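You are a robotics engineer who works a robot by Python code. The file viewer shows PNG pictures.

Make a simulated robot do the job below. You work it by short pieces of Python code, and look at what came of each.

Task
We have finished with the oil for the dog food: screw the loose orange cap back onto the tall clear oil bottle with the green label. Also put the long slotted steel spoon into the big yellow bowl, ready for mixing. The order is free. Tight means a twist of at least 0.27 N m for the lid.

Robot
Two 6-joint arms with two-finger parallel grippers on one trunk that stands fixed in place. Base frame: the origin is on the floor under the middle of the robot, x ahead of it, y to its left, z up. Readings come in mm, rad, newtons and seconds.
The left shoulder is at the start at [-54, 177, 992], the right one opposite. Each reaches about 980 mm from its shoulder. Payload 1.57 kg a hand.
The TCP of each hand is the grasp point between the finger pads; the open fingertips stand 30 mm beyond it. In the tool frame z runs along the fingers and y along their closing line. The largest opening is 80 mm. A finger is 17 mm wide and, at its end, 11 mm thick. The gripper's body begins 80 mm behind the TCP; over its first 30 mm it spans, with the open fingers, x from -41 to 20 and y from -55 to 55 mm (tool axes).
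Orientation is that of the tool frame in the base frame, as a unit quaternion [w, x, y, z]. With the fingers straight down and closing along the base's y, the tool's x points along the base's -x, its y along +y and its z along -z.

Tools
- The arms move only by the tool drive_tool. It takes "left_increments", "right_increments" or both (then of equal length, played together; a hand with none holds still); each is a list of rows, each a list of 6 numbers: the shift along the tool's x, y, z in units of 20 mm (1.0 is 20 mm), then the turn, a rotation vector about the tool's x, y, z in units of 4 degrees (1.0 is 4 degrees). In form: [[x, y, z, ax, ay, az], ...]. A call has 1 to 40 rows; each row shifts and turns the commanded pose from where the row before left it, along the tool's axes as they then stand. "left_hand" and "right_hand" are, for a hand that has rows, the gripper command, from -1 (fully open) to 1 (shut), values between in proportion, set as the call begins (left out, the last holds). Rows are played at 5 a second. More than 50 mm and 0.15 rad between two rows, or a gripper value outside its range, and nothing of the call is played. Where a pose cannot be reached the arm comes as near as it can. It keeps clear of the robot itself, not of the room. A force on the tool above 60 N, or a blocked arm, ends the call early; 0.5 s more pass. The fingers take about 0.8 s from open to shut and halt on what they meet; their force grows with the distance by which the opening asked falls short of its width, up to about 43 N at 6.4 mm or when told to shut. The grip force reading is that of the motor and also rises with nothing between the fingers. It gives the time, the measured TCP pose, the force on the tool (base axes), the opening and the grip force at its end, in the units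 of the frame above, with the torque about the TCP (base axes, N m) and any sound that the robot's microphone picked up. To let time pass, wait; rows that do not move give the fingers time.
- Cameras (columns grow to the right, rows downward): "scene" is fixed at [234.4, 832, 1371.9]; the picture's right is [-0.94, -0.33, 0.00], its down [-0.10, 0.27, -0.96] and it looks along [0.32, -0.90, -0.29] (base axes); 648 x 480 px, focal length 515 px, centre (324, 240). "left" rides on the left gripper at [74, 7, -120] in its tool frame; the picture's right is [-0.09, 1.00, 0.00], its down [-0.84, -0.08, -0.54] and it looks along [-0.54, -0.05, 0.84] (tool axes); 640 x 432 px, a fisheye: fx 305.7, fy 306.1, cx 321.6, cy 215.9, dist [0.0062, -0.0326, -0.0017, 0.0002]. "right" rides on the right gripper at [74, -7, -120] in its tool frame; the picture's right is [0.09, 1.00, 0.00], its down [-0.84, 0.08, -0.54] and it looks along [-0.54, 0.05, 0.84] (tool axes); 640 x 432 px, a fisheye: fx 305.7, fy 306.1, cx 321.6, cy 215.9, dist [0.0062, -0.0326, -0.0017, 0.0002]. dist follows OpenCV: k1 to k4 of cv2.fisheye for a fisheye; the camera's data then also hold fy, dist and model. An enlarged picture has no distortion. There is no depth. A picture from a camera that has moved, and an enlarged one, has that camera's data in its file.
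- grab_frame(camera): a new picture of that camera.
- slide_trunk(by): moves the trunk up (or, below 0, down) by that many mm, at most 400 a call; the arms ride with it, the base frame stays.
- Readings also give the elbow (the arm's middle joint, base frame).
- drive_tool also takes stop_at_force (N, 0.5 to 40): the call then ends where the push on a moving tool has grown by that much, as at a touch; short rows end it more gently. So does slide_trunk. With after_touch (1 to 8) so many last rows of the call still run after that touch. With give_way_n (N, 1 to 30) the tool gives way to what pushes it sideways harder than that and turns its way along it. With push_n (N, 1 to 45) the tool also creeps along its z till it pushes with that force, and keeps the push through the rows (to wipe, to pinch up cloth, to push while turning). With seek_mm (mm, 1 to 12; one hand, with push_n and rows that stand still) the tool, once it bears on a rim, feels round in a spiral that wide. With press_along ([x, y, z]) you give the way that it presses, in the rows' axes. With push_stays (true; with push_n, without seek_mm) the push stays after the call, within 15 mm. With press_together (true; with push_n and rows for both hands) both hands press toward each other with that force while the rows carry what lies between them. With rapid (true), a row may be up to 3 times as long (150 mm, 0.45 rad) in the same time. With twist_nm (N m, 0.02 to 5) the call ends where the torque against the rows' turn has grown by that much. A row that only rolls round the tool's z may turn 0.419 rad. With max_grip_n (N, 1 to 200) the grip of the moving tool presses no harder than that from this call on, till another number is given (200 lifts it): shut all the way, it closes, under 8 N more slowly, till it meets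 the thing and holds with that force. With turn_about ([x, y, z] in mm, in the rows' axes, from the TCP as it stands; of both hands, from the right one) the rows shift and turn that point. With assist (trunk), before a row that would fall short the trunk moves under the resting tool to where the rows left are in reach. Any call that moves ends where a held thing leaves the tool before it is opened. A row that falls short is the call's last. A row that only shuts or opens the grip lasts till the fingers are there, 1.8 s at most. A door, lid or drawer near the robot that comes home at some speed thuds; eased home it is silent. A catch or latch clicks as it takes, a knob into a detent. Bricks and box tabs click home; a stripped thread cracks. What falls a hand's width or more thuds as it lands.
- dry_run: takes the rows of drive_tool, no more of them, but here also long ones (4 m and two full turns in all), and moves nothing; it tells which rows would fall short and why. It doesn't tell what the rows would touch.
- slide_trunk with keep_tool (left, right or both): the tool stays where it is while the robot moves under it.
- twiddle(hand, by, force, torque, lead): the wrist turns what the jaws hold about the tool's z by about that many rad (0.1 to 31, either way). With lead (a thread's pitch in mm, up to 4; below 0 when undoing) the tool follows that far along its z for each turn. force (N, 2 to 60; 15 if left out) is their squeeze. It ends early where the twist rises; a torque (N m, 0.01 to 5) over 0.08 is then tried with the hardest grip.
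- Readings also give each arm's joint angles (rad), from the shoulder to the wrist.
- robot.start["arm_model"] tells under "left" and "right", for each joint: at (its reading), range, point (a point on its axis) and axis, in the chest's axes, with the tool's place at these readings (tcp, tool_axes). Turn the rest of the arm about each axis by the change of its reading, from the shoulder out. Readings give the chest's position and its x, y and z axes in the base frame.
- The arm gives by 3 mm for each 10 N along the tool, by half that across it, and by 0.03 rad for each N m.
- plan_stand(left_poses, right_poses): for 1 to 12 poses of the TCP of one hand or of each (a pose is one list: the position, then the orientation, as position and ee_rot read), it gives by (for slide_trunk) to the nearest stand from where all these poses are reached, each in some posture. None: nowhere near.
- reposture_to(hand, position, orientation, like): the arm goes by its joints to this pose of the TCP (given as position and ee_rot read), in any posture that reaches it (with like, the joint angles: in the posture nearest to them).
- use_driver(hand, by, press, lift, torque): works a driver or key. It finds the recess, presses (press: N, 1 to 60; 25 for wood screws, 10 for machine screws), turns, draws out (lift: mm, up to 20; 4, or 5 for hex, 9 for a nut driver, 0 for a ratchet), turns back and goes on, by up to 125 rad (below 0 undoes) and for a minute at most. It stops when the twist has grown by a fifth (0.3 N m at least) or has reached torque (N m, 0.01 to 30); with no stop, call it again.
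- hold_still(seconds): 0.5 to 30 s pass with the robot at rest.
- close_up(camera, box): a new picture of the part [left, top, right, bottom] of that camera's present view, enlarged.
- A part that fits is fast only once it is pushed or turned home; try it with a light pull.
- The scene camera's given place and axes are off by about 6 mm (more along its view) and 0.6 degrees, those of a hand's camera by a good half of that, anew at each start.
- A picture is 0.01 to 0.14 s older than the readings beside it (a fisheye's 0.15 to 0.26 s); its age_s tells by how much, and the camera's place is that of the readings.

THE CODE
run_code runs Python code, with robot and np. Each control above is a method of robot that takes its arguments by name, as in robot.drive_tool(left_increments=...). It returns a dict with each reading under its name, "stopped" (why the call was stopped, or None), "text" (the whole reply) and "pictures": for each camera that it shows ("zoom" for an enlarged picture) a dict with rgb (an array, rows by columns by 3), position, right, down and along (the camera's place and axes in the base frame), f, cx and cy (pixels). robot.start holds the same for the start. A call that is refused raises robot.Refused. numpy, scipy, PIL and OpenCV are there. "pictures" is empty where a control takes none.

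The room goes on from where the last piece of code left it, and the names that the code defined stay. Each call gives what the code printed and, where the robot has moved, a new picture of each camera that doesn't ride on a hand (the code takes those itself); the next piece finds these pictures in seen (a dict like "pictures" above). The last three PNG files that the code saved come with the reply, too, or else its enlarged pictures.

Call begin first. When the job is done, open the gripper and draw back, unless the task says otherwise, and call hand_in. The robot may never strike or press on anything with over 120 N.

Request:
begin()

```text
The code runs in /workdir/runs/start0.
time_s: 0.0
left_position: [349.4, 223.6, 1293.2]
left_ee_rot: [0.0, 0.001, 1.0, 0.0]
left_contact_force: [0.5, 0.3, -0.3]
left_ft_torque: [0.01, -0.03, -0.01]
left_finger_gap: 80.2
left_grip_force: 0.1
left_joint angles: [0.141, 0.031, 0.0, 0.757, 0.021, 1.429, -0.143]
left_elbow: [7.2, 180.6, 1333.2]
right_position: [401.2, -98.6, 1293.4]
right_ee_rot: [0.0, 0.001, 1.0, 0.0]
right_contact_force: [-0.6, -0.3, 0.1]
right_ft_torque: [0.02, 0.01, 0.01]
right_finger_gap: 80.0
right_grip_force: 0.1
right_joint angles: [-0.204, 0.265, 0.0, 0.665, -0.03, 1.431, 0.206]
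right_elbow: [80.0, -155.1, 1311.1]
trunk travel left (down, up): [-275.0, 53.0]
chest position: [-83.0, 0.1, 996.8]
chest axes: [[0.9899, -0.0002, -0.1418], [0.0002, 1.0, 0.0], [0.1418, 0.0, 0.9899]]
at 0 s; pictures: scene
```

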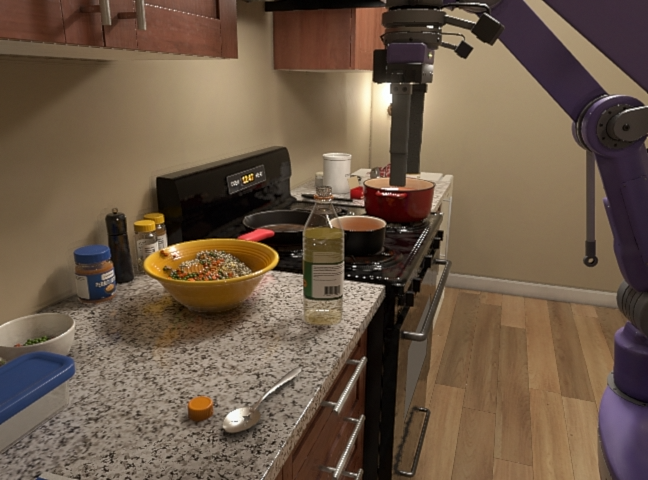

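```python
from PIL import Image
import cv2
print(robot.start.keys())
print(robot.start['arm_model'])
def save(p,name):
    Image.fromarray(p['rgb']).save(name)
L=robot.grab_frame(camera='left'); R=robot.grab_frame(camera='right')
print(L['text'])
pl=L['pictures']['left']; pr=R['pictures']['right']
print({k:v for k,v in pl.items() if k!='rgb'})
print({k:v for k,v in robot.start['pictures']['scene'].items() if k!='rgb'})
save(pl,'l.png'); save(pr,'r.png')
z=robot.close_up(camera='scene',box=[130,160,400,460]); save(z['pictures']['zoom'],'z.png')
```

```text
dict_keys(['stopped', 'text', 'time_s', 'left_position', 'left_ee_rot', 'left_contact_force', 'left_ft_torque', 'left_finger_gap', 'left_grip_force', 'left_joint angles', 'left_elbow', 'right_position', 'right_ee_rot', 'right_contact_force', 'right_ft_torque', 'right_finger_gap', 'right_grip_force', 'right_joint angles', 'right_elbow', 'trunk travel left (down, up)', 'chest position', 'chest axes', 'pictures', 'arm_model'])
{'left': {'at': [0.1419, 0.03072, 0.0, 0.75695, 0.02042, 1.42995, -0.14347], 'range': [[-2.25147, 2.25147], [-0.90757, 1.46608], [0.0, 0.0], [0.48869, 2.9147], [-2.86234, 2.86234], [-2.00713, 2.00713], [-3.00197, 3.00197]], 'point': [[30.0, 176.6, -161.9], [30.0, 176.6, 0.0], [33.1, 177.0, 102.9], [40.4, 178.1, 343.0], [255.8, 208.8, 573.3], [354.8, 223.0, 573.3], [364.0, 223.0, 509.0]], 'axis': [[0.0, 0.0, 1.0], [0.0, 0.0, 0.0], [0.0, 0.0, 0.0], [0.0, 0.0, 0.0], [-0.99, -0.1414, 0.0], [-0.1414, 0.9897, -0.0203], [-0.1418, 0.0001, 0.9899]], 'slides': [False, False, False, False, False, False, False], 'tcp': [386.0, 222.9, 355.6], 'tool_axes': [[-0.9899, 0.0002, -0.1418], [0.0002, 1.0, 0.0], [0.1418, -0.0001, -0.9899]]}, 'right': {'at': [-0.20368, 0.26442, 0.0, 0.66497, -0.02915, 1.43117, 0.20595], 'range':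 [[-2.25147, 2.25147], [-0.90757, 1.46608], [0.0, 0.0], [0.48869, 2.9147], [-2.86234, 2.86234], [-2.00713, 2.00713], [-3.00197, 3.00197]], 'point': [[30.0, -176.6, -161.9], [30.0, -176.6, 0.0], [56.4, -171.1, 99.4], [117.9, -158.4, 331.3], [309.3, -118.9, 580.6], [407.2, -98.6, 580.6], [416.4, -98.6, 516.2]], 'axis': [[0.0, 0.0, -1.0], [0.0, 0.0, 0.0], [0.0, 0.0, 0.0], [0.0, 0.0, 0.0], [0.9793, 0.2023, 0.0], [-0.2023, 0.9789, -0.0291], [0.1422, -0.0001, -0.9899]], 'slides': [False, False, False, False, False, False, False], 'tcp': [438.5, -98.6, 362.8], 'tool_axes': [[-0.9899, 0.0002, -0.1422], [0.0002, 1.0, 0.0], [0.1422, -0.0001, -0.9899]]}}
taken
{'position': array([ 274.7,  229.4, 1415.3]), 'right': array([9.310e-02, 9.956e-01, 9.000e-04]), 'down': array([ 0.8371, -0.0788,  0.5414]), 'along': array([ 0.5391, -0.0496, -0.8408]), 'f': 305.7, 'cx': 321.6, 'cy': 215.9, 'fy': 306.1, 'dist': array([ 0.0062, -0.0326, -0.0017,  0.0002]), 'model': 'fisheye', 'age_s': 0.222}
{'position': array([ 234.4,  832. , 1371.9]), 'right': array([-0.9442, -0.3294,  0.    ]), 'down': array([-0.0957,  0.2744, -0.9568]), 'along': array([ 0.3152, -0.9035, -0.2906]), 'f': 515.1, 'cx': 324.0, 'cy': 240.0, 'age_s': 0.059}
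at 0 s; pictures: l.png, r.png, z.png
```

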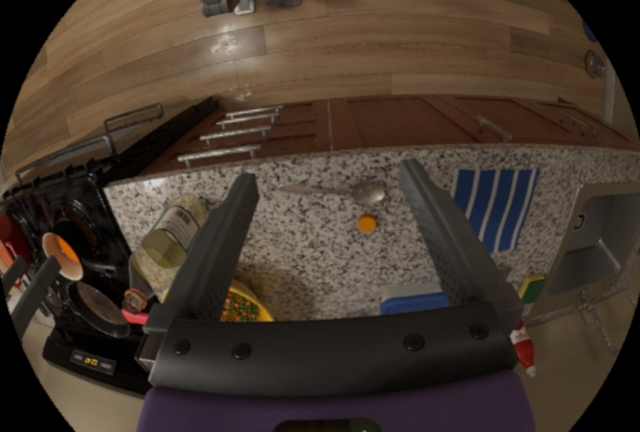

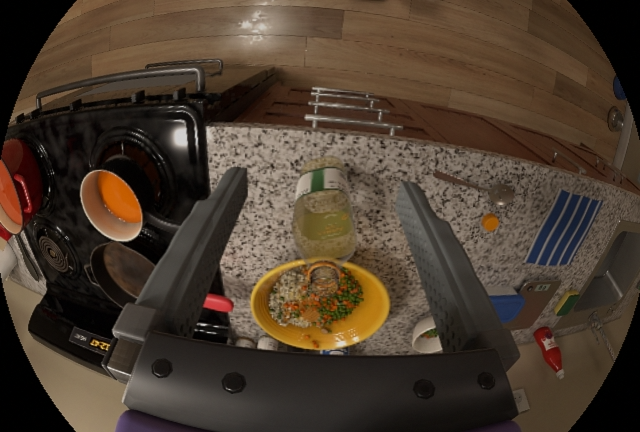

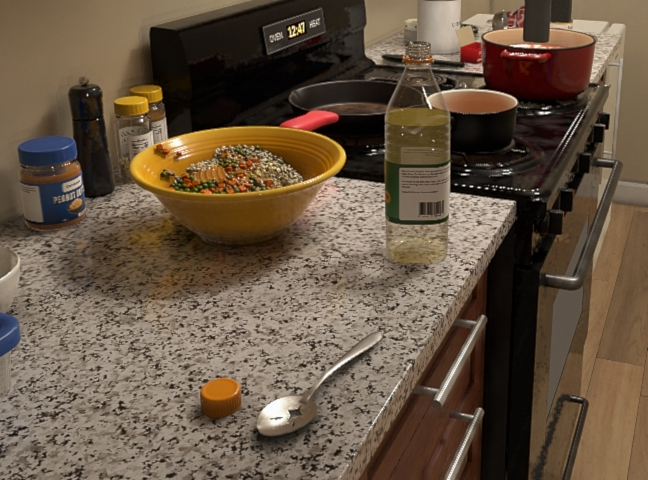

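```python
from scipy.spatial.transform import Rotation as Rot
def ray(p,u,v):
    fy=p.get('fy',p['f'])
    x=(u-p['cx'])/p['f']; y=(v-p['cy'])/fy
    if p.get('model')=='fisheye':
        td=np.hypot(x,y); k=p['dist']; t=td
        for _ in range(30):
            t=t-(t*(1+k[0]*t**2+k[1]*t**4+k[2]*t**6+k[3]*t**8)-td)/(1+3*k[0]*t**2+5*k[1]*t**4+7*k[2]*t**6+9*k[3]*t**8)
        s=np.sin(t)/max(td,1e-9); d=np.array([x*s,y*s,np.cos(t)])
    else:
        d=np.array([x,y,1.0])
    d=d[0]*np.array(p['right'])+d[1]*np.array(p['down'])+d[2]*np.array(p['along'])
    return np.array(p['position'],float), d/np.linalg.norm(d)
def proj(p,P):
    q=np.array(P,float)-p['position']
    c=np.array([q@p['right'],q@p['down'],q@p['along']])
    fy=p.get('fy',p['f'])
    if p.get('model')=='fisheye':
        r=np.hypot(c[0],c[1]); t=np.arctan2(r,c[2]); k=p['dist']
        td=t*(1+k[0]*t**2+k[1]*t**4+k[2]*t**6+k[3]*t**8)
        return np.array([p['cx']+p['f']*td*c[0]/r, p['cy']+fy*td*c[1]/r])
    return np.array([p['cx']+p['f']*c[0]/c[2], p['cy']+fy*c[1]/c[2]])
def tri(*obs):
    A=np.zeros((3,3)); b=np.zeros(3); rs=[]
    for p,u,v in obs:
        o,d=ray(p,u,v); M=np.eye(3)-np.outer(d,d); A+=M; b+=M@o; rs.append((o,M))
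    P=np.linalg.solve(A,b)
    return P.round(1), [round(float(np.linalg.norm(M@(P-o))),1) for o,M in rs]
def onz(p,u,v,z):
    o,d=ray(p,u,v); return (o+d*(z-o[2])/d[2]).round(1)
def zoom(cam,box,name=None):
    z=robot.close_up(camera=cam,box=box)['pictures']['zoom']
    if name: save(z,name)
    return z
ps=robot.start['pictures']['scene']
print('cap',tri((ps,200,402),(pl,367,224),(pr,491,223)))
print('mouth',tri((ps,324,188),(pl,135,299),(pr,324,274)))
print('spoon tip handle',tri((ps,301,368),(pl,279,189),(pr,433,174)))
print('spoon bowl',tri((ps,241,420),(pl,369,193),(pr,501,194)))
z1=zoom('left',[265,150,405,245],'z1.png')
z2=zoom('right',[240,145,400,355],'z2.png')
z3=zoom('scene',[280,170,370,340],'z3.png')
print({k:(v if k!='rgb' else v.shape) for k,v in z1.items()})
```

```text
cap (array([617.1, 283.8, 930.9]), [1.8, 5.1, 5.3])
mouth (array([ 554. ,  -77.9, 1173.6]), [8.6, 12.0, 5.7])
spoon tip handle (array([529.7, 122.6, 914.8]), [6.4, 3.9, 6.7])
spoon bowl (array([551.3, 288.7, 921. ]), [3.9, 3.9, 5.4])
{'position': array([ 274.7,  229.4, 1415.3]), 'right': array([9.310e-02, 9.956e-01, 9.000e-04]), 'down': array([ 0.8371, -0.0788,  0.5414]), 'along': array([ 0.5391, -0.0496, -0.8408]), 'f': 1348.9, 'cx': 256.6, 'cy': 405.1, 'age_s': 0.222, 'rgb': (640, 640, 3)}
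at 0 s; pictures: z1.png, z2.png, z3.png
```

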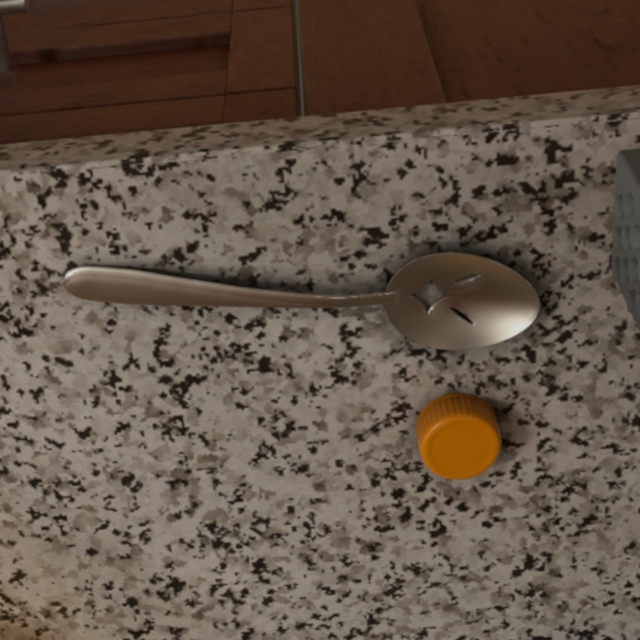

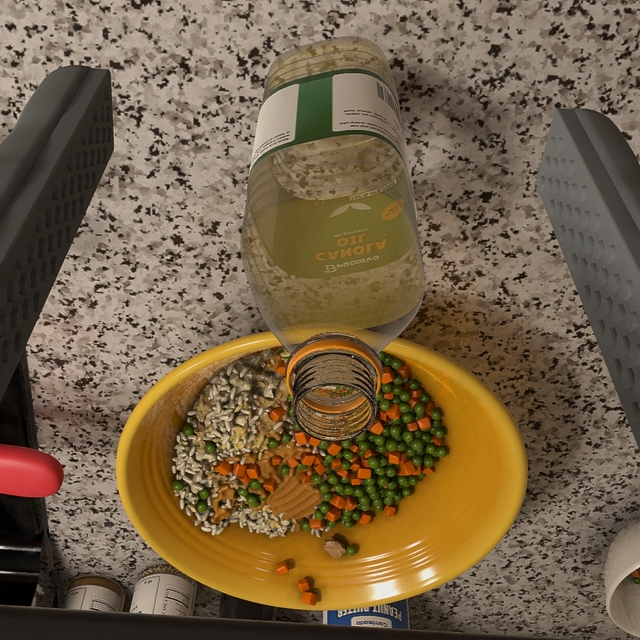

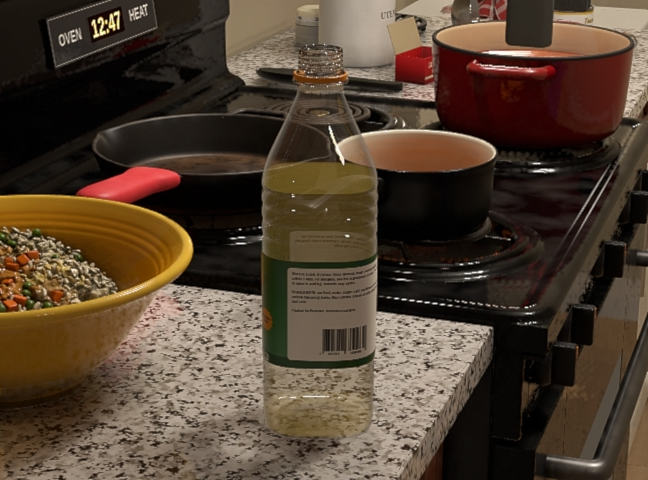

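```python
print(tri((z2,336,409),(z3,321,47)))
# bottle edges
for z,pts in [(915,[(268,70),(385,55),(325,37)]),(1000,[(262,103),(395,90)]),(1040,[(248,170),(410,165)]),(1100,[(242,250),(426,280)])]:
    print(z,[onz(z2,u,v,z) for u,v in pts])
print('bowl rim z?')
for z in (1000,1010,1020,1030):
    print(z,[onz(z2,u,v,z) for u,v in [(117,460),(527,470),(320,327),(320,609)]],[onz(ps,u,v,z) for u,v in [(144,264),(279,258),(210,239),(210,284)]])
print('cab',ray(ps,237,57),ray(ps,0,38),ray(ps,0,53), ray(ps,275,68), ray(ps,372,68))
print('counter edge',[onz(ps,u,v,912) for u,v in [(384,286),(270,479),(60,305)]])
z4=zoom('scene',[0,0,400,300],'z4.png')
z5=zoom('left',[100,170,240,330],'z5.png')
z6=zoom('scene',[170,350,320,450],'z6.png')
```

```text
(array([ 556.2,  -81.8, 1186.9]), [4.0, 4.0])
915 [array([ 549.7, -122.8,  915. ]), array([533. , -51.1, 915. ]), array([524.7, -89.2, 915. ])]
1000 [array([ 531.1, -122.1, 1000. ]), array([ 517.1,  -52.7, 1000. ])]
1040 [array([ 549.3, -125.7, 1040. ]), array([ 538.9,  -44.8, 1040. ])]
1100 [array([ 555.7, -123.5, 1100. ]), array([ 564.8,  -38.5, 1100. ])]
bowl rim z?
1000 [array([ 819.2, -209.9, 1000. ]), array([ 802.3,   81. , 1000. ]), array([ 683.3,  -77.7, 1000. ]), array([ 984.4,  -51.1, 1000. ])] [array([ 945.3,  -28.6, 1000. ]), array([ 687. , -160.9, 1000. ]), array([ 909.8, -238.5, 1000. ]), array([ 749.8,   25.8, 1000. ])]
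1010 [array([ 807.3, -207.4, 1010. ]), array([ 790.9,   76.5, 1010. ]), array([ 674.7,  -78.4, 1010. ]), array([ 968.5,  -52.5, 1010. ])] [array([ 926.2,   -5.4, 1010. ]), array([ 674.8, -134.2, 1010. ]), array([ 891.6, -209.7, 1010. ]), array([ 735.9,   47.5, 1010. ])]
1020 [array([ 795.4, -204.9, 1020. ]), array([ 779.4,   72. , 1020. ]), array([ 666.1,  -79.1, 1020. ]), array([ 952.7,  -53.8, 1020. ])] [array([ 907. ,   17.7, 1020. ]), array([ 662.7, -107.5, 1020. ]), array([ 873.4, -180.9, 1020. ]), array([ 722.1,   69.1, 1020. ])]
1030 [array([ 783.6, -202.4, 1030. ]), array([ 767.9,   67.5, 1030. ]), array([ 657.5,  -79.8, 1030. ]), array([ 936.8,  -55.1, 1030. ])] [array([ 887.9,   40.8, 1030. ]), array([ 650.5,  -80.8, 1030. ]), array([ 855.3, -152.1, 1030. ]), array([ 708.2,   90.8, 1030. ])]
cab (array([ 234.4,  832. , 1371.9]), array([ 0.47333975, -0.87968343,  0.04589696])) (array([ 234.4,  832. , 1371.9]), array([ 0.76046467, -0.64581183,  0.06797471])) (array([ 234.4,  832. , 1371.9]), array([ 0.7636642 , -0.64397861,  0.04591876])) (array([ 234.4,  832. , 1371.9]), array([ 0.41277785, -0.91042279,  0.0272908 ])) (array([ 234.4,  832. , 1371.9]), array([ 0.24485803, -0.96917466,  0.02729521]))
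counter edge [array([ 474.9, -289.9,  912. ]), array([465.9, 367.7, 912. ]), array([1114.4,   49.3,  912. ])]
at 0 s; pictures: z4.png, z5.png, z6.png
```

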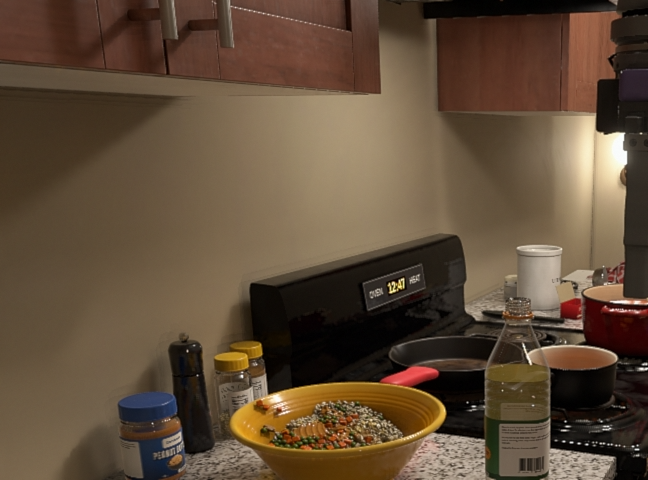

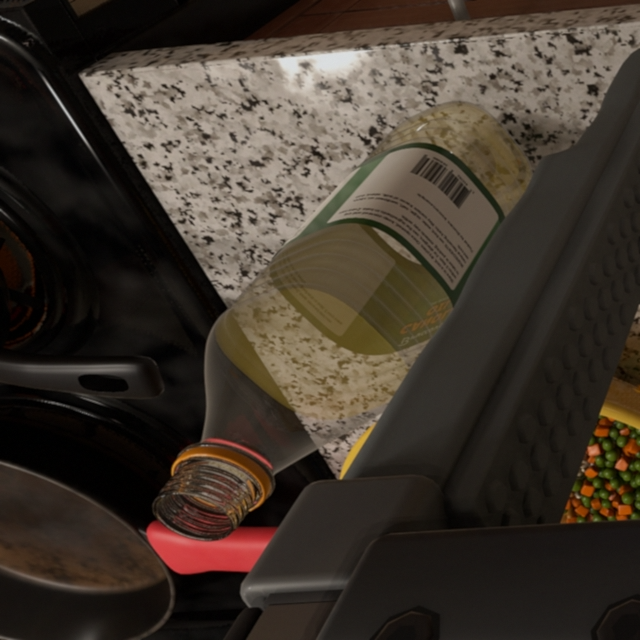

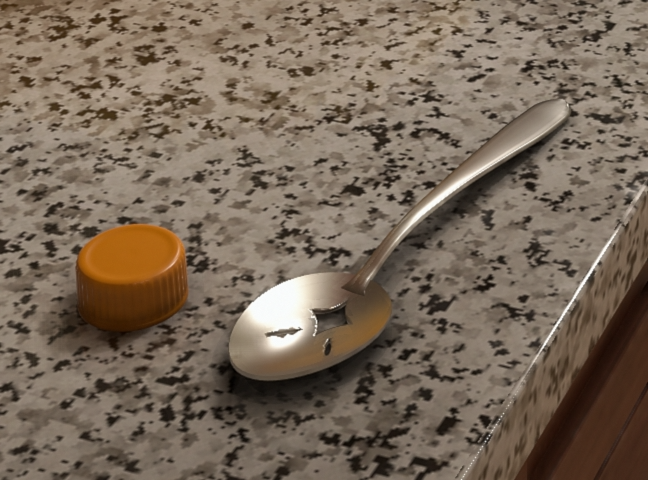

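```python
from scipy.spatial.transform import Slerp
S=dict(robot.start)
def q2R(q): return Rot.from_quat([q[1],q[2],q[3],q[0]]).as_matrix()
def R2q(R):
    q=Rot.from_matrix(R).as_quat(); return [float(q[3]),float(q[0]),float(q[1]),float(q[2])]
def upd(r):
    for k,v in r.items():
        if k!='pictures': S[k]=v
    return r
def pose(h): return np.array(S[h+'_position'],float), q2R(S[h+'_ee_rot'])
R0=np.diag([-1.,1,-1])
def Rz(d): return Rot.from_euler('z',d,degrees=True).as_matrix()
def Ry(d): return Rot.from_euler('y',d,degrees=True).as_matrix()
def Rx(d): return Rot.from_euler('x',d,degrees=True).as_matrix()
def ori(yaw=0,pitch=0,roll=0):
    # pitch>0: fingers tilt forward (away from the robot)
    return Rz(yaw)@Ry(-pitch)@Rx(roll)@R0
def rows_to(p0,Ra,p1,Rb,mm=20,deg=5,n=None,ease=True):
    p1=np.array(p1,float)
    ang=np.degrees(Rot.from_matrix(Ra.T@Rb).magnitude())
    if n is None: n=int(max(1,np.ceil(np.linalg.norm(p1-p0)/mm),np.ceil(ang/deg)))
    t=np.linspace(0,1,n+1)
    if ease and n>=4: t=0.6*t+0.4*(0.5-0.5*np.cos(np.pi*t))
    t=np.clip(t,0,1)
    sl=Slerp([0,1],Rot.from_matrix([Ra,Rb]))(t).as_matrix()
    out=[]
    for i in range(n):
        dp=sl[i].T@((p1-p0)*(t[i+1]-t[i]))/20
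        dr=np.degrees(Rot.from_matrix(sl[i].T@sl[i+1]).as_rotvec())/4
        out.append([float(x) for x in (*dp,*dr)])
    return out
def show(h):
    p,Rm=pose(h)
    print(h,'p',p.round(1),'z',Rm[:,2].round(3),'y',Rm[:,1].round(3),'F',S[h+'_contact_force'],'T',S[h+'_ft_torque'],'gap',S[h+'_finger_gap'],'grip',S[h+'_grip_force'],'stopped',S.get('stopped'),'t',S['time_s'])
def goto(h,p1,Rb=None,mm=20,deg=5,grip=None,n=None,quiet=False,ease=True,**kw):
    p0,Ra=pose(h)
    if Rb is None: Rb=Ra
    rows=rows_to(p0,Ra,p1,Rb,mm,deg,n,ease)
    while rows:
        a={h+'_increments':rows[:40]}; rows=rows[40:]
        if grip is not None: a[h+'_hand']=grip
        r=upd(robot.drive_tool(**a,**kw))
        if r['stopped']: break
    if not quiet: show(h)
    return r
def dry(h,wps):
    p0,Ra=pose(h); rows=[]
    for p1,Rb in wps:
        rows+=rows_to(p0,Ra,p1,Rb,mm=60,deg=15,ease=False); p0=np.array(p1,float); Ra=Rb
    r=robot.dry_run(**{h+'_increments':rows}); print(r['text']); return r
views={'left':[],'right':[]}
def snap(h,name=None,box=None):
    g=robot.grab_frame(camera=h)['pictures'][h]
    p,Rm=pose(h); g['tp']=p; g['tR']=Rm; g['hand']=h
    views[h].append(g)
    if name: save(g,name)
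    return g
dry('left',[([560,250,1120],ori()),([617,284,930],ori())])
r=goto('left',[560,240,1130],ori())
print(r['text'])
g=snap('left','l.png')
```

```text
every row is in reach
left p [ 559.4  240.6 1130.4] z [-0.002  0.    -1.   ] y [ 0.002  1.    -0.   ] F [0.1, 0.5, -0.1] T [0.01, 0.0, -0.01] gap 80.2 grip 0.1 stopped None t 3.2
time_s: 3.2
left_position: [559.4, 240.6, 1130.4]
left_ee_rot: [-0.001, 0.001, 1.0, 0.0]
left_contact_force: [0.1, 0.5, -0.1]
left_ft_torque: [0.01, 0.0, -0.01]
left_finger_gap: 80.2
left_grip_force: 0.1
left_joint angles: [0.113, 0.553, 0.0, 1.082, 0.016, 1.431, -0.115]
left_elbow: [168.0, 198.0, 1257.6]
right_position: [401.6, -98.5, 1293.3]
right_ee_rot: [0.0, 0.001, 1.0, 0.0]
right_contact_force: [0.0, 0.3, -0.2]
right_ft_torque: [0.0, 0.02, -0.01]
right_finger_gap: 80.0
right_grip_force: 0.2
right_joint angles: [-0.204, 0.264, 0.0, 0.665, -0.03, 1.431, 0.206]
right_elbow: [80.0, -155.1, 1311.1]
left joints allow a turn about the tool's z of: [2.793, -2.967]
trunk travel left (down, up): [-275.0, 53.0]
chest position: [-82.7, 0.1, 996.8]
chest axes: [[0.9898, 0.0, -0.1422], [0.0, 1.0, 0.0], [0.1422, 0.0001, 0.9898]]
at 3 s; pictures: scene, l.png
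```

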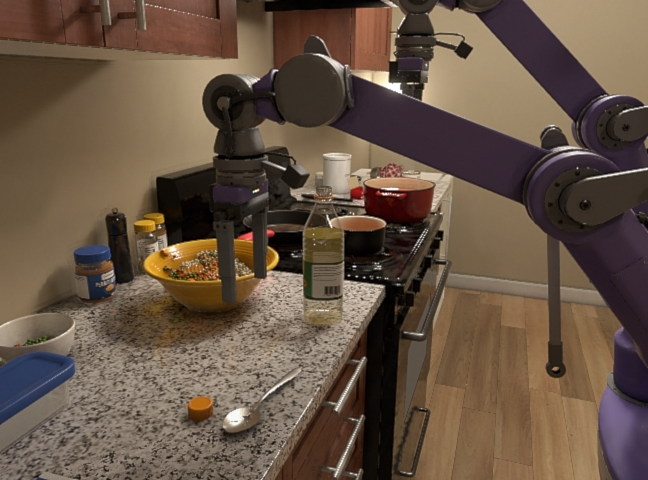

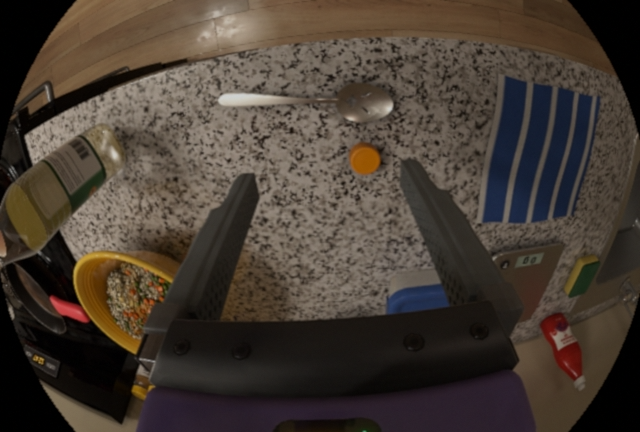

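```python
cal={'left':[],'right':[]}
def zsnap(h,box,name=None,store=None):
    g=robot.close_up(camera=h,box=box)['pictures']['zoom']
    p,Rm=pose(h); g['tp']=p; g['tR']=Rm; g['hand']=h
    if name: save(g,name)
    if store is not None: store.append(g)
    return g
def still(h=None,s=0.5): return upd(robot.hold_still(seconds=s))
BOX=[205,50,445,290]
poses=[([560,240,1130],ori()),([600,280,1060],ori(35)),([600,250,1060],ori(-35)),([620,284,1010],ori(0)),([590,270,1050],ori(0,-15)),([610,260,1060],ori(0,15)),([600,280,1060],ori(70)),([600,270,1080],ori(0,0,15))]
for i,(p,Rm) in enumerate(poses):
    if i: goto('left',p,Rm,deg=6)
    still()
    snap('left'); zsnap('left',BOX,store=cal['left'])
im=np.vstack([np.hstack([cv2.resize(g['rgb'],(400,400)) for g in cal['left'][k:k+4]]) for k in (0,4)])
Image.fromarray(im).save('m.png')
print([(g['f'],g['cx'],g['cy'],g['rgb'].shape) for g in cal['left']])
```

```text
left p [ 600.3  279.6 1058.9] z [-0.003 -0.003 -1.   ] y [-0.572  0.82  -0.001] F [0.5, 0.3, -0.8] T [-0.02, 0.01, -0.01] gap 80.2 grip 0.0 stopped None t 5.3
left p [ 600.5  249.2 1061.7] z [ 0.  0. -1.] y [0.572 0.82  0.   ] F [0.0, -0.6, 0.0] T [-0.01, -0.01, 0.04] gap 80.2 grip 0.0 stopped None t 8.6
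left p [ 620.9  283.5 1008.8] z [-0.004  0.    -1.   ] y [ 0.002  1.    -0.   ] F [0.5, 0.0, 0.2] T [0.0, -0.01, 0.02] gap 80.2 grip 0.0 stopped None t 10.8
left p [ 596.3  274.  1041. ] z [-0.177 -0.004 -0.984] y [-0.004  1.    -0.004] F [-1.1, 0.4, 0.4] T [-0.01, -0.04, -0.02] gap 80.2 grip 0.1 stopped None t 14.5
left p [ 608.8  260.9 1058.4] z [ 0.262 -0.    -0.965] y [0.002 1.    0.   ] F [0.2, -0.3, -0.8] T [0.01, -0.01, -0.01] gap 80.2 grip 0.1 stopped None t 16.3
left p [ 600.8  279.6 1059.9] z [-0.001  0.004 -1.   ] y [-0.94   0.341  0.002] F [-0.2, -0.6, 0.4] T [0.01, -0.02, -0.01] gap 80.2 grip 0.2 stopped None t 19.7
left p [ 600.5  270.8 1081.6] z [-0.004  0.252 -0.968] y [-0.001  0.968  0.252] F [0.0, 0.4, -0.6] T [0.0, 0.0, 0.02] gap 80.2 grip 0.1 stopped None t 23.0
[(685.7, 309.6, 451.7, (640, 640, 3)), (685.7, 309.6, 451.7, (640, 640, 3)), (685.7, 309.6, 451.7, (640, 640, 3)), (685.7, 309.6, 451.7, (640, 640, 3)), (685.7, 309.6, 451.7, (640, 640, 3)), (685.7, 309.6, 451.7, (640, 640, 3)), (685.7, 309.6, 451.7, (640, 640, 3)), (685.7, 309.6, 451.7, (640, 640, 3))]
at 23 s; pictures: scene, m.png
```

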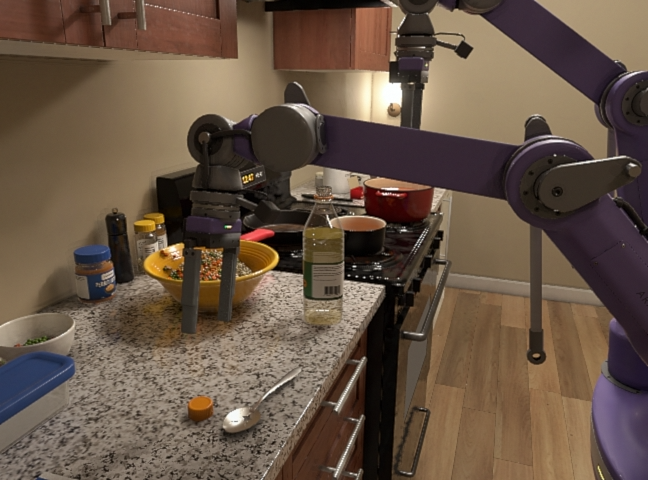

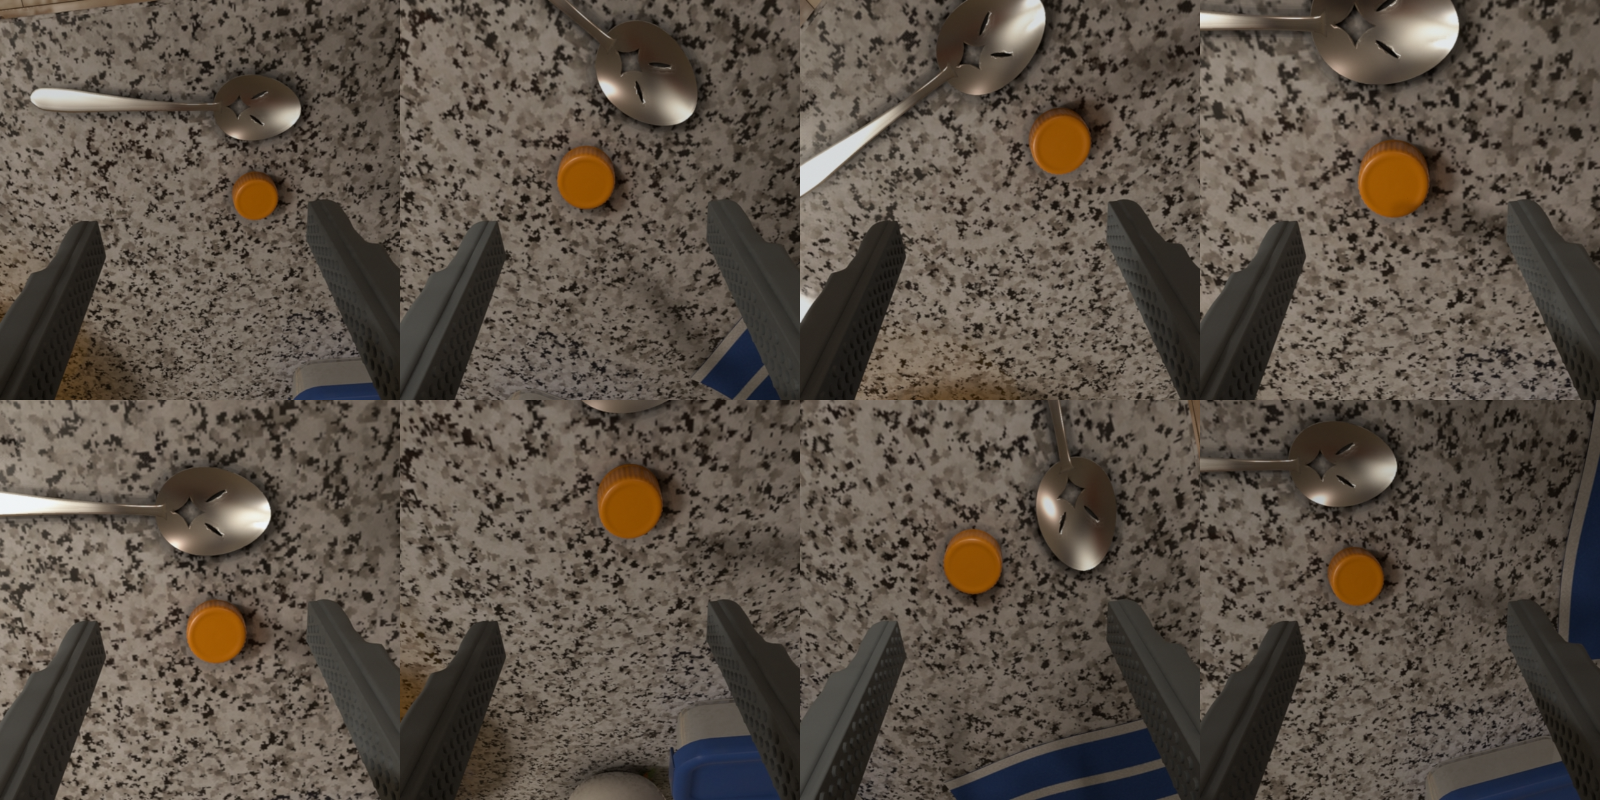

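```python
from scipy.optimize import least_squares
def camR(g): 
    M=np.array([g['right'],g['down'],g['along']]).T
    U,_,Vt=np.linalg.svd(M); return U@Vt
def corr(g,x):
    # x: dpos in camera frame (3), drot in camera frame (3)
    Rc=camR(g); h=dict(g)
    h['position']=np.array(g['position'])+Rc@x[:3]
    Rn=Rc@Rot.from_rotvec(x[3:6]).as_matrix()
    h['right'],h['down'],h['along']=Rn.T
    return h
def projN(g,P):
    q=np.asarray(P,float)-g['position']; c=q@np.array([g['right'],g['down'],g['along']]).T
    fy=g.get('fy',g['f'])
    if g.get('model')=='fisheye':
        r=np.hypot(c[...,0],c[...,1])+1e-9; t=np.arctan2(r,c[...,2]); k=g['dist']
        td=t*(1+k[0]*t**2+k[1]*t**4+k[2]*t**6+k[3]*t**8)
        return np.stack([g['cx']+g['f']*td*c[...,0]/r,g['cy']+fy*td*c[...,1]/r],-1)
    return np.stack([g['cx']+g['f']*c[...,0]/c[...,2],g['cy']+fy*c[...,1]/c[...,2]],-1)
def onzN(g,uv,z):
    d=np.c_[(uv[:,0]-g['cx'])/g['f'],(uv[:,1]-g['cy'])/g.get('fy',g['f']),np.ones(len(uv))]@np.array([g['right'],g['down'],g['along']])
    return g['position']+d*((z-g['position'][2])/d[:,2])[:,None]
def ortho(g,z,x0,x1,y0,y1,res=0.4):
    xs=np.arange(x0,x1,res); ys=np.arange(y0,y1,res)
    X,Y=np.meshgrid(xs,ys,indexing='ij'); P=np.stack([X,Y,np.full_like(X,z)],-1)
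    uv=projN(g,P).astype(np.float32)
    return cv2.remap(g['rgb'],uv[...,0],uv[...,1],cv2.INTER_LINEAR)
def matches(gs,z,x0,x1,y0,y1,res=0.4,tol=15):
    sift=cv2.SIFT_create(4000); F=[]
    for g in gs:
        o=cv2.cvtColor(ortho(g,z,x0,x1,y0,y1,res),cv2.COLOR_RGB2GRAY)
        m=cv2.erode((o>0).astype(np.uint8),np.ones((15,15)))
        k,d=sift.detectAndCompute(o,m)
        P=np.array([[x0+p.pt[1]*res,y0+p.pt[0]*res,z] for p in k])
        F.append((P,d,projN(g,P)))
    out=[]
    bf=cv2.BFMatcher()
    for i in range(len(gs)):
        for j in range(i+1,len(gs)):
            mm=[a for a,b in bf.knnMatch(F[i][1],F[j][1],k=2) if a.distance<0.7*b.distance]
            a=np.array([m.queryIdx for m in mm]); b=np.array([m.trainIdx for m in mm])
            if len(a)<12: continue
            ok=np.linalg.norm(F[i][0][a]-F[j][0][b],axis=1)<tol; a=a[ok]; b=b[ok]
            if len(a)<12: continue
            H,inl=cv2.findHomography(F[i][0][a,:2],F[j][0][b,:2],cv2.RANSAC,0.5)
            if H is None: continue
            inl=np.where(inl.ravel())[0]
            if len(inl)<12: continue
            inl=np.random.permutation(inl)[:80]
            out.append((i,j,F[i][2][a[inl]],F[j][2][b[inl]]))
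    return out
M=matches(cal['left'],912,470,800,120,440)
print([(i,j,len(a)) for i,j,a,b in M])
def resid(x,gs,M):
    cs=[corr(g,x) for g in gs]
    return np.concatenate([(onzN(cs[i],a,x[6])-onzN(cs[j],b,x[6]))[:,:2].ravel() for i,j,a,b in M])
x0=np.r_[np.zeros(6),912.]
print(np.std(resid(x0,cal['left'],M)))
sol=least_squares(resid,x0,args=(cal['left'],M),loss='soft_l1',f_scale=0.5,x_scale=[1,1,1,.003,.003,.003,1])
print(sol.x.round(4),np.std(sol.fun))
XC={'left':sol.x[:6].copy()}
k=0
for i,j,a,b in M:
    n=2*len(a); print(i,j,sol.fun[k:k+n].reshape(-1,2).mean(0).round(2),end='; '); k+=n
```

```text
[(0, 1, 80), (0, 2, 80), (0, 3, 80), (0, 4, 80), (0, 5, 80), (0, 6, 80), (0, 7, 80), (1, 2, 80), (1, 3, 80), (1, 4, 80), (1, 5, 80), (1, 6, 80), (1, 7, 80), (2, 3, 80), (2, 4, 80), (2, 5, 80), (2, 6, 80), (2, 7, 80), (3, 4, 80), (3, 5, 80), (3, 6, 80), (3, 7, 80), (4, 5, 80), (4, 6, 80), (4, 7, 80), (5, 6, 80), (5, 7, 80), (6, 7, 80)]
2.619675810541755
[-2.984300e+00  2.218100e+00 -4.751000e-01  6.300000e-03 -8.900000e-03
  5.600000e-03  9.091277e+02] 0.8612025171308398
0 1 [-0.69 -0.51]; 0 2 [0.22 0.14]; 0 3 [-0.36  0.24]; 0 4 [ 1.5  -0.65]; 0 5 [ 1.22 -0.76]; 0 6 [0.45 0.16]; 0 7 [ 0.22 -0.52]; 1 2 [1.   0.78]; 1 3 [0.39 0.77]; 1 4 [ 2.18 -0.17]; 1 5 [ 1.98 -0.17]; 1 6 [1.22 0.8 ]; 1 7 [ 1.   -0.01]; 2 3 [-0.51  0.04]; 2 4 [ 1.21 -0.93]; 2 5 [ 0.93 -0.84]; 2 6 [ 0.12 -0.12]; 2 7 [-0.   -0.63]; 3 4 [ 1.72 -0.97]; 3 5 [ 1.59 -0.95]; 3 6 [ 0.75 -0.08]; 3 7 [ 0.6  -0.75]; 4 5 [-0.15  0.09]; 4 6 [-1.03  0.89]; 4 7 [-1.13  0.31]; 5 6 [-0.85  0.78]; 5 7 [-1.09  0.24]; 6 7 [-0.2  -0.79];
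at 23 s; pictures: none, as the robot has not moved
```

```python
def C(g): return corr(g,XC[g['hand']])
def capcontour(g,near=None):
    rgb=g['rgb'].astype(float); hsv=cv2.cvtColor(g['rgb'],cv2.COLOR_RGB2HSV)
    m=((hsv[...,1]>170)&(hsv[...,0]>5)&(hsv[...,0]<22)&(hsv[...,2]>40)).astype(np.uint8)
    m=cv2.morphologyEx(m,cv2.MORPH_OPEN,np.ones((3,3)))
    cs,_=cv2.findContours(m,cv2.RETR_EXTERNAL,cv2.CHAIN_APPROX_NONE)
    if near is not None: cs=[c for c in cs if cv2.pointPolygonTest(c,(float(near[0]),float(near[1])),True)>-10]
    c=max(cs,key=cv2.contourArea); return c[:,0,:].astype(float)
th=np.linspace(0,2*np.pi,120,endpoint=False)
dirs=np.stack([np.cos(th[::3]),np.sin(th[::3])],1)
def cyl(x,y,z0,z1,r,b=1.0):
    ring=lambda rr,z: np.c_[x+rr*np.cos(th),y+rr*np.sin(th),np.full_like(th,z)]
    return np.vstack([ring(r,z0),ring(r,z1-b),ring(r-b,z1)])
gs=[C(g) for g in cal['left']]
cons=[capcontour(g,proj(g,[617,284,925])) for g in gs]
def rs(p):
    P=cyl(p[0],p[1],909.1,p[2],p[3])
    return np.concatenate([(projN(g,P)@dirs.T).max(0)-((c@dirs.T).max(0)+0.5) for g,c in zip(gs,cons)])
s=least_squares(rs,[617,284,930,16]); print(s.x,np.std(s.fun))
for g,c in zip(gs,cons):
    f=lambda p:(projN(g,cyl(p[0],p[1],909.1,p[2],p[3]))@dirs.T).max(0)-((c@dirs.T).max(0)+0.5)
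    t=least_squares(f,s.x); print(t.x.round(1),np.std(t.fun).round(2))
goto('left',[618,284,990],ori(0),deg=6)
still()
g=zsnap('left',[265,110,395,240],'z1.png')
g2=zsnap('left',BOX,'z2.png',cal['left'])
```

```text
[619.20937277 279.46697134 925.9154884   17.94373684] 1.630231562269516
[619.7 279.4 925.7  18. ] 0.48
[620.1 279.7 927.   17.9] 0.72
[619.5 279.1 925.3  17.8] 0.84
[619.9 279.1 925.5  18. ] 0.82
[618.7 280.1 923.1  18.1] 0.96
[618.2 279.7 925.9  18. ] 0.63
[618.7 278.7 928.8  17.6] 0.55
[619.2 279.5 926.6  17.9] 0.49
left p [616.5 284.9 990.1] z [ 0.004  0.002 -1.   ] y [-0.     1.     0.002] F [-0.7, 0.9, -0.3] T [-0.02, -0.02, 0.03] gap 80.2 grip 0.0 stopped None t 25.0
at 25 s; pictures: scene, z1.png, z2.png
```

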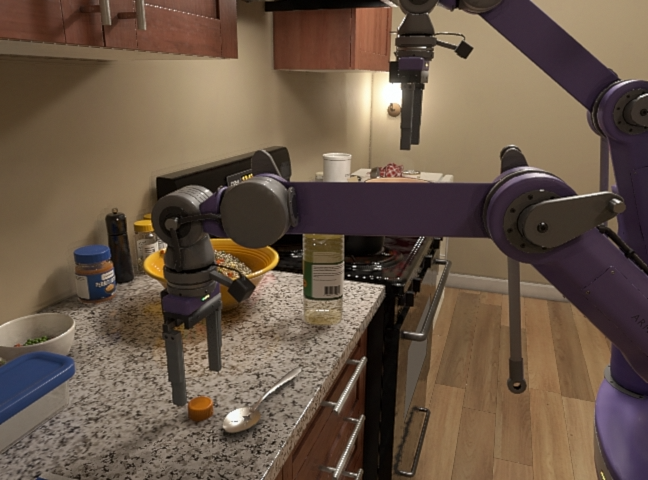

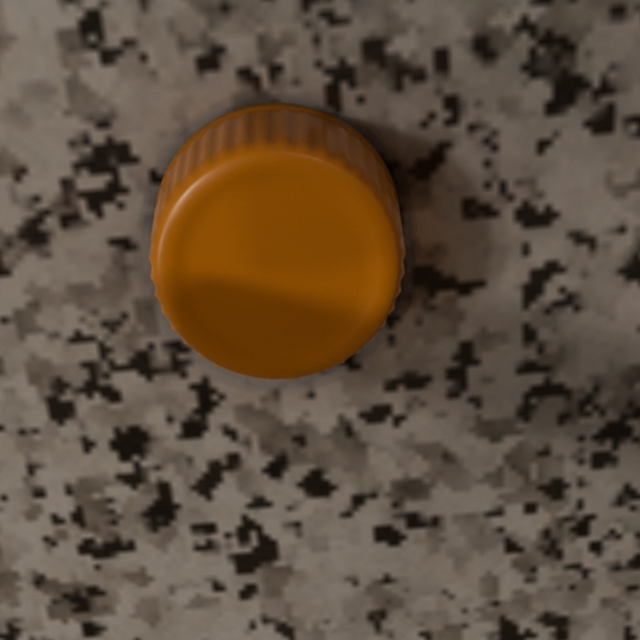

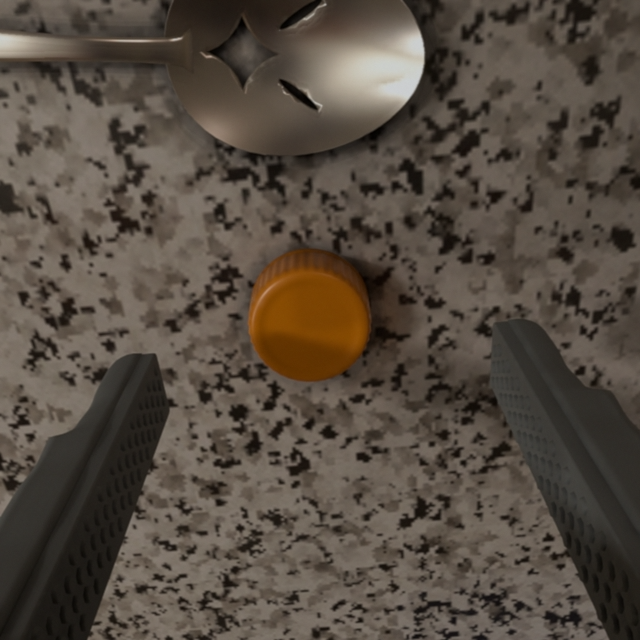

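```python
goto('left',[619,280,1040],ori(0))
dry('right',[([630,-82,1275],ori())])
goto('right',[520,-85,1280],ori()); still()
snap('right'); zsnap('right',[195,20,455,280],'z1.png',cal['right'])
goto('right',[630,-75,1275],ori()); still()
snap('right','r.png'); zsnap('right',[205,0,445,240],'z2.png',cal['right'])
```

```text
left p [ 620.1  278.3 1039.5] z [-0.008 -0.002 -1.   ] y [-0.     1.    -0.002] F [-0.3, 0.3, -0.2] T [0.04, 0.04, 0.0] gap 80.2 grip 0.1 stopped None t 26.5
right hand would fall short: row 2, 3, 4 (row 2: the arm can't take that pose from this posture; short by 59.0 mm and 0.0 rad; no clear posture reaches the last pose from here; with assist the robot looks for a place from which the rows are in reach)
right p [ 458.   -94.7 1287.2] z [ 0.  0. -1.] y [0. 1. 0.] F [-0.7, -0.2, -0.1] T [0.01, -0.01, 0.01] gap 80.0 grip 0.0 stopped None t 27.7
right p [ 458.9  -92.4 1284.7] z [ 0.  0. -1.] y [0. 1. 0.] F [0.2, -0.5, -0.3] T [-0.03, 0.0, -0.01] gap 80.0 grip 0.1 stopped None t 29.1
at 30 s; pictures: scene, z1.png, r.png, z2.png
```

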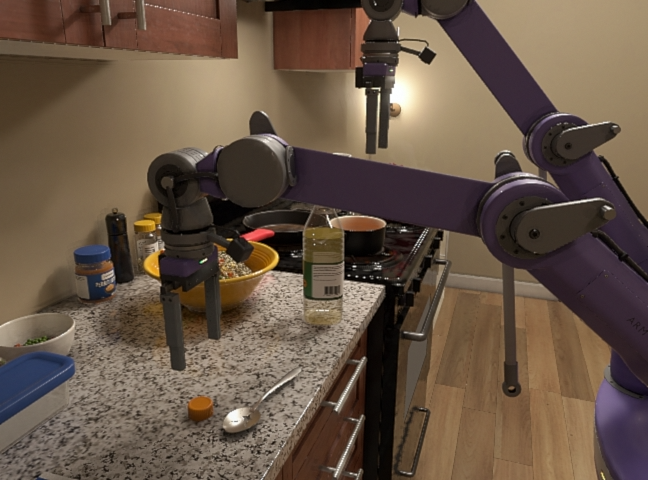

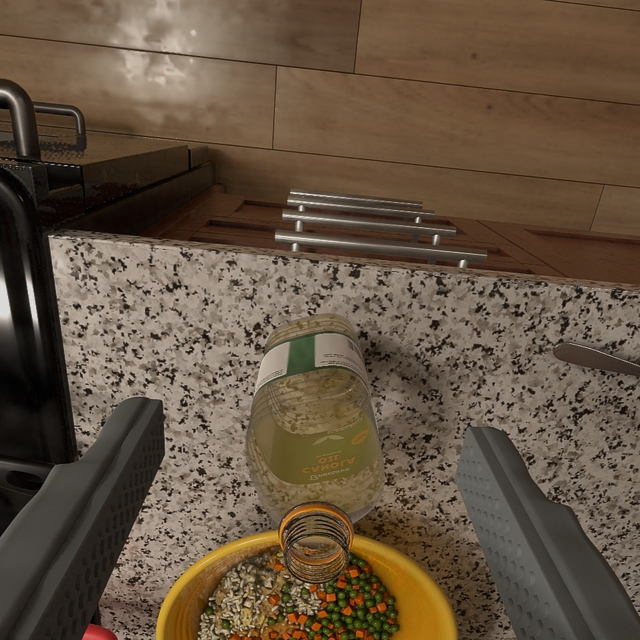

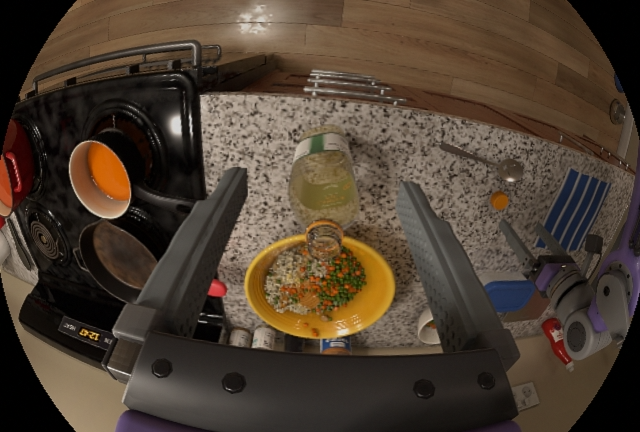

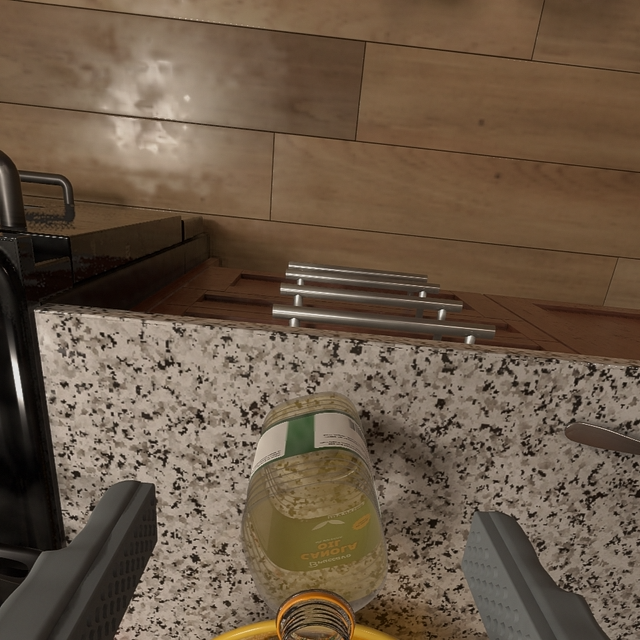

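```python
print(S['right_joint angles'],S['left_joint angles'],S['chest position'],S['chest axes'],S['trunk travel left (down, up)'])
def P7(p,Rm): return [float(v) for v in p]+R2q(Rm)
def ps_(l=None,r=None):
    a={}
    if l: a['left_poses']=[P7(*x) for x in l]
    if r: a['right_poses']=[P7(*x) for x in r]
    try:
        o=robot.plan_stand(**a); return o['text']
    except Exception as e: return str(e)
print('L over bottle',ps_(l=[([556,-82,1225],ori())]))
print('L over bottle 1204',ps_(l=[([556,-82,1204],ori())]))
print('R over bottle',ps_(r=[([556,-82,1225],ori())]))
for xy in [(520,-40),(520,30),(520,100),(530,150)]:
    print('L',xy,ps_(l=[([*xy,1235],ori())]))
print('R cap',ps_(r=[([619,280,942],ori())]))
for pit in (0,15,30):
    print('L bowl',pit,ps_(l=[([690,15,1070],ori(-35,pit))]))
for pit in (90,70,60):
    print('R hold',pit,ps_(r=[([556,-82,1010],ori(0,pit)),([520,100,1010],ori(15,pit))]))
```

```text
[-0.188, 0.527, 0.0, 0.585, -0.024, 1.442, 0.19] [0.161, 0.749, 0.0, 1.295, 0.021, 1.449, -0.162] [-77.2, 1.0, 1010.7] [[0.9915, 0.0, -0.13], [0.0, 1.0, 0.0], [0.13, 0.0, 0.9915]] [-287.0, 41.0]
L over bottle by: None
L over bottle 1204 by: None
R over bottle by: None
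L (520, -40) by: None
L (520, 30) by: None
L (520, 100) by: None
L (530, 150) by: None
R cap by: None
L bowl 0 by: None
L bowl 15 by: None
L bowl 30 by: 0.0
R hold 90 by: 0.0
R hold 70 by: 0.0
R hold 60 by: 0.0
at 30 s; pictures: scene
```

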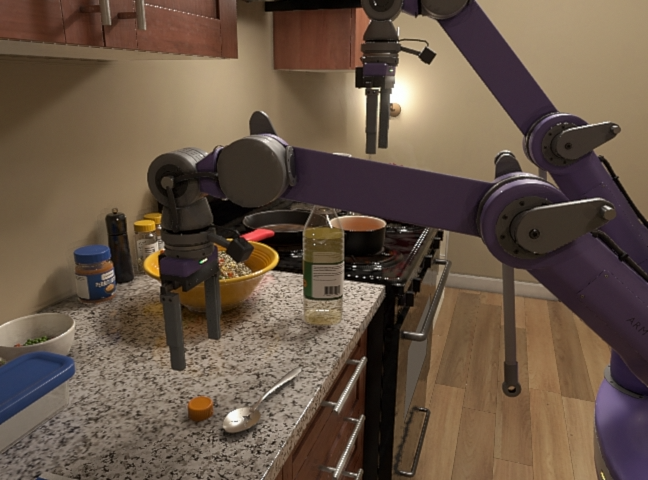

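```python
goto('right',[380,-130,1250],ori())
r=upd(robot.slide_trunk(by=41)); print(r['text'])
def reach(h,p,Rm):
    c=np.array(S['chest position']); A=np.array(S['chest axes'])
    w=A@(np.array(p)-Rm[:,2]*220.5-c); sy=176.6 if h=='left' else -176.6
    r_=np.hypot(w[0]-30,w[1]-sy)-100
    return round(float(np.hypot(r_,w[2])),0)
for xy in [(556,-82),(520,-40),(520,30),(520,100),(530,150)]:
    print(xy,reach('left',[*xy,1235],ori()),reach('left',[*xy,1204],ori()),ps_(l=[([*xy,1235],ori())]))
print(reach('left',[619,280,940],ori()))
for pit in (0,15,30): print(pit,reach('left',[690,15,1070],ori(-35,pit)))
```

```text
right p [ 380.4 -129.9 1248. ] z [ 0.002  0.    -1.   ] y [0. 1. 0.] F [-1.7, 1.1, 0.2] T [0.04, -0.04, 0.03] gap 80.0 grip 0.1 stopped None t 30.9
time_s: 32.0
left_position: [616.3, 279.5, 1078.7]
left_ee_rot: [-0.001, 0.0, 1.0, -0.001]
left_contact_force: [-0.1, -1.2, 0.6]
left_ft_torque: [-0.01, -0.01, 0.03]
left_finger_gap: 80.2
left_grip_force: 0.0
left_joint angles: [0.164, 0.667, 0.0, 1.497, 0.01, 1.506, -0.164]
left_elbow: [208.8, 207.9, 1301.2]
right_position: [378.7, -129.7, 1291.0]
right_ee_rot: [0.0, 0.0, 1.0, -0.001]
right_contact_force: [0.3, -0.7, 0.8]
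right_ft_torque: [-0.01, -0.02, -0.02]
right_finger_gap: 80.0
right_grip_force: 0.1
right_joint angles: [-0.127, -0.033, 0.0, 1.094, -0.01, 1.504, 0.127]
right_elbow: [-6.3, -178.8, 1389.3]
trunk travel left (down, up): [-328.0, 0.0]
chest position: [-50.7, -0.1, 1048.7]
chest axes: [[0.9978, 0.0, -0.066], [0.0, 1.0, -0.0001], [0.066, 0.0001, 0.9978]]
(556, -82) 675.0 656.0 by: None
(520, -40) 636.0 617.0 by: 0.0
(520, 30) 620.0 600.0 by: 0.0
(520, 100) 610.0 589.0 by: 0.0
(530, 150) 614.0 593.0 by: 0.0
561.0
0 677.0
15 626.0
30 573.0
at 32 s; pictures: scene
```

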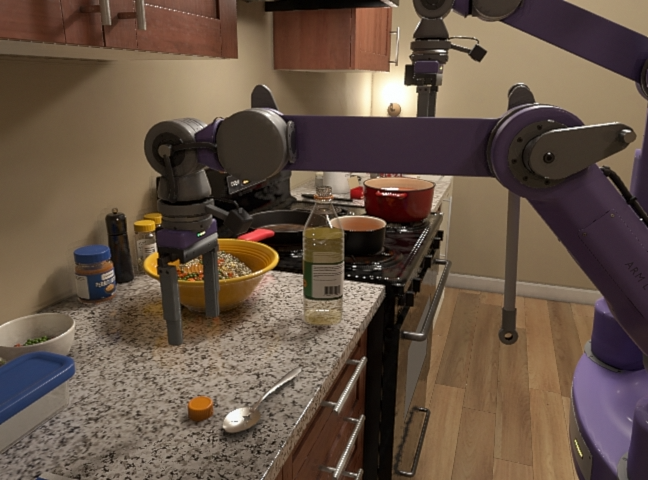

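```python
for p,y,pi in [([430,-128,1060],20,70),([430,-128,1060],20,55),([556,-82,1030],20,70),([556,-82,1030],20,55),([525,15,1030],20,70),([525,15,1030],20,55)]:
    print(p,y,pi,reach('right',p,ori(y,pi))); dry('right',[(p,ori(y,pi))])
```

```text
[430, -128, 1060] 20 70 184.0
every row is in reach
[430, -128, 1060] 20 55 233.0
every row is in reach
[556, -82, 1030] 20 70 290.0
every row is in reach
[556, -82, 1030] 20 55 330.0
every row is in reach
[525, 15, 1030] 20 70 279.0
every row is in reach
[525, 15, 1030] 20 55 320.0
every row is in reach
at 32 s; pictures: scene
```

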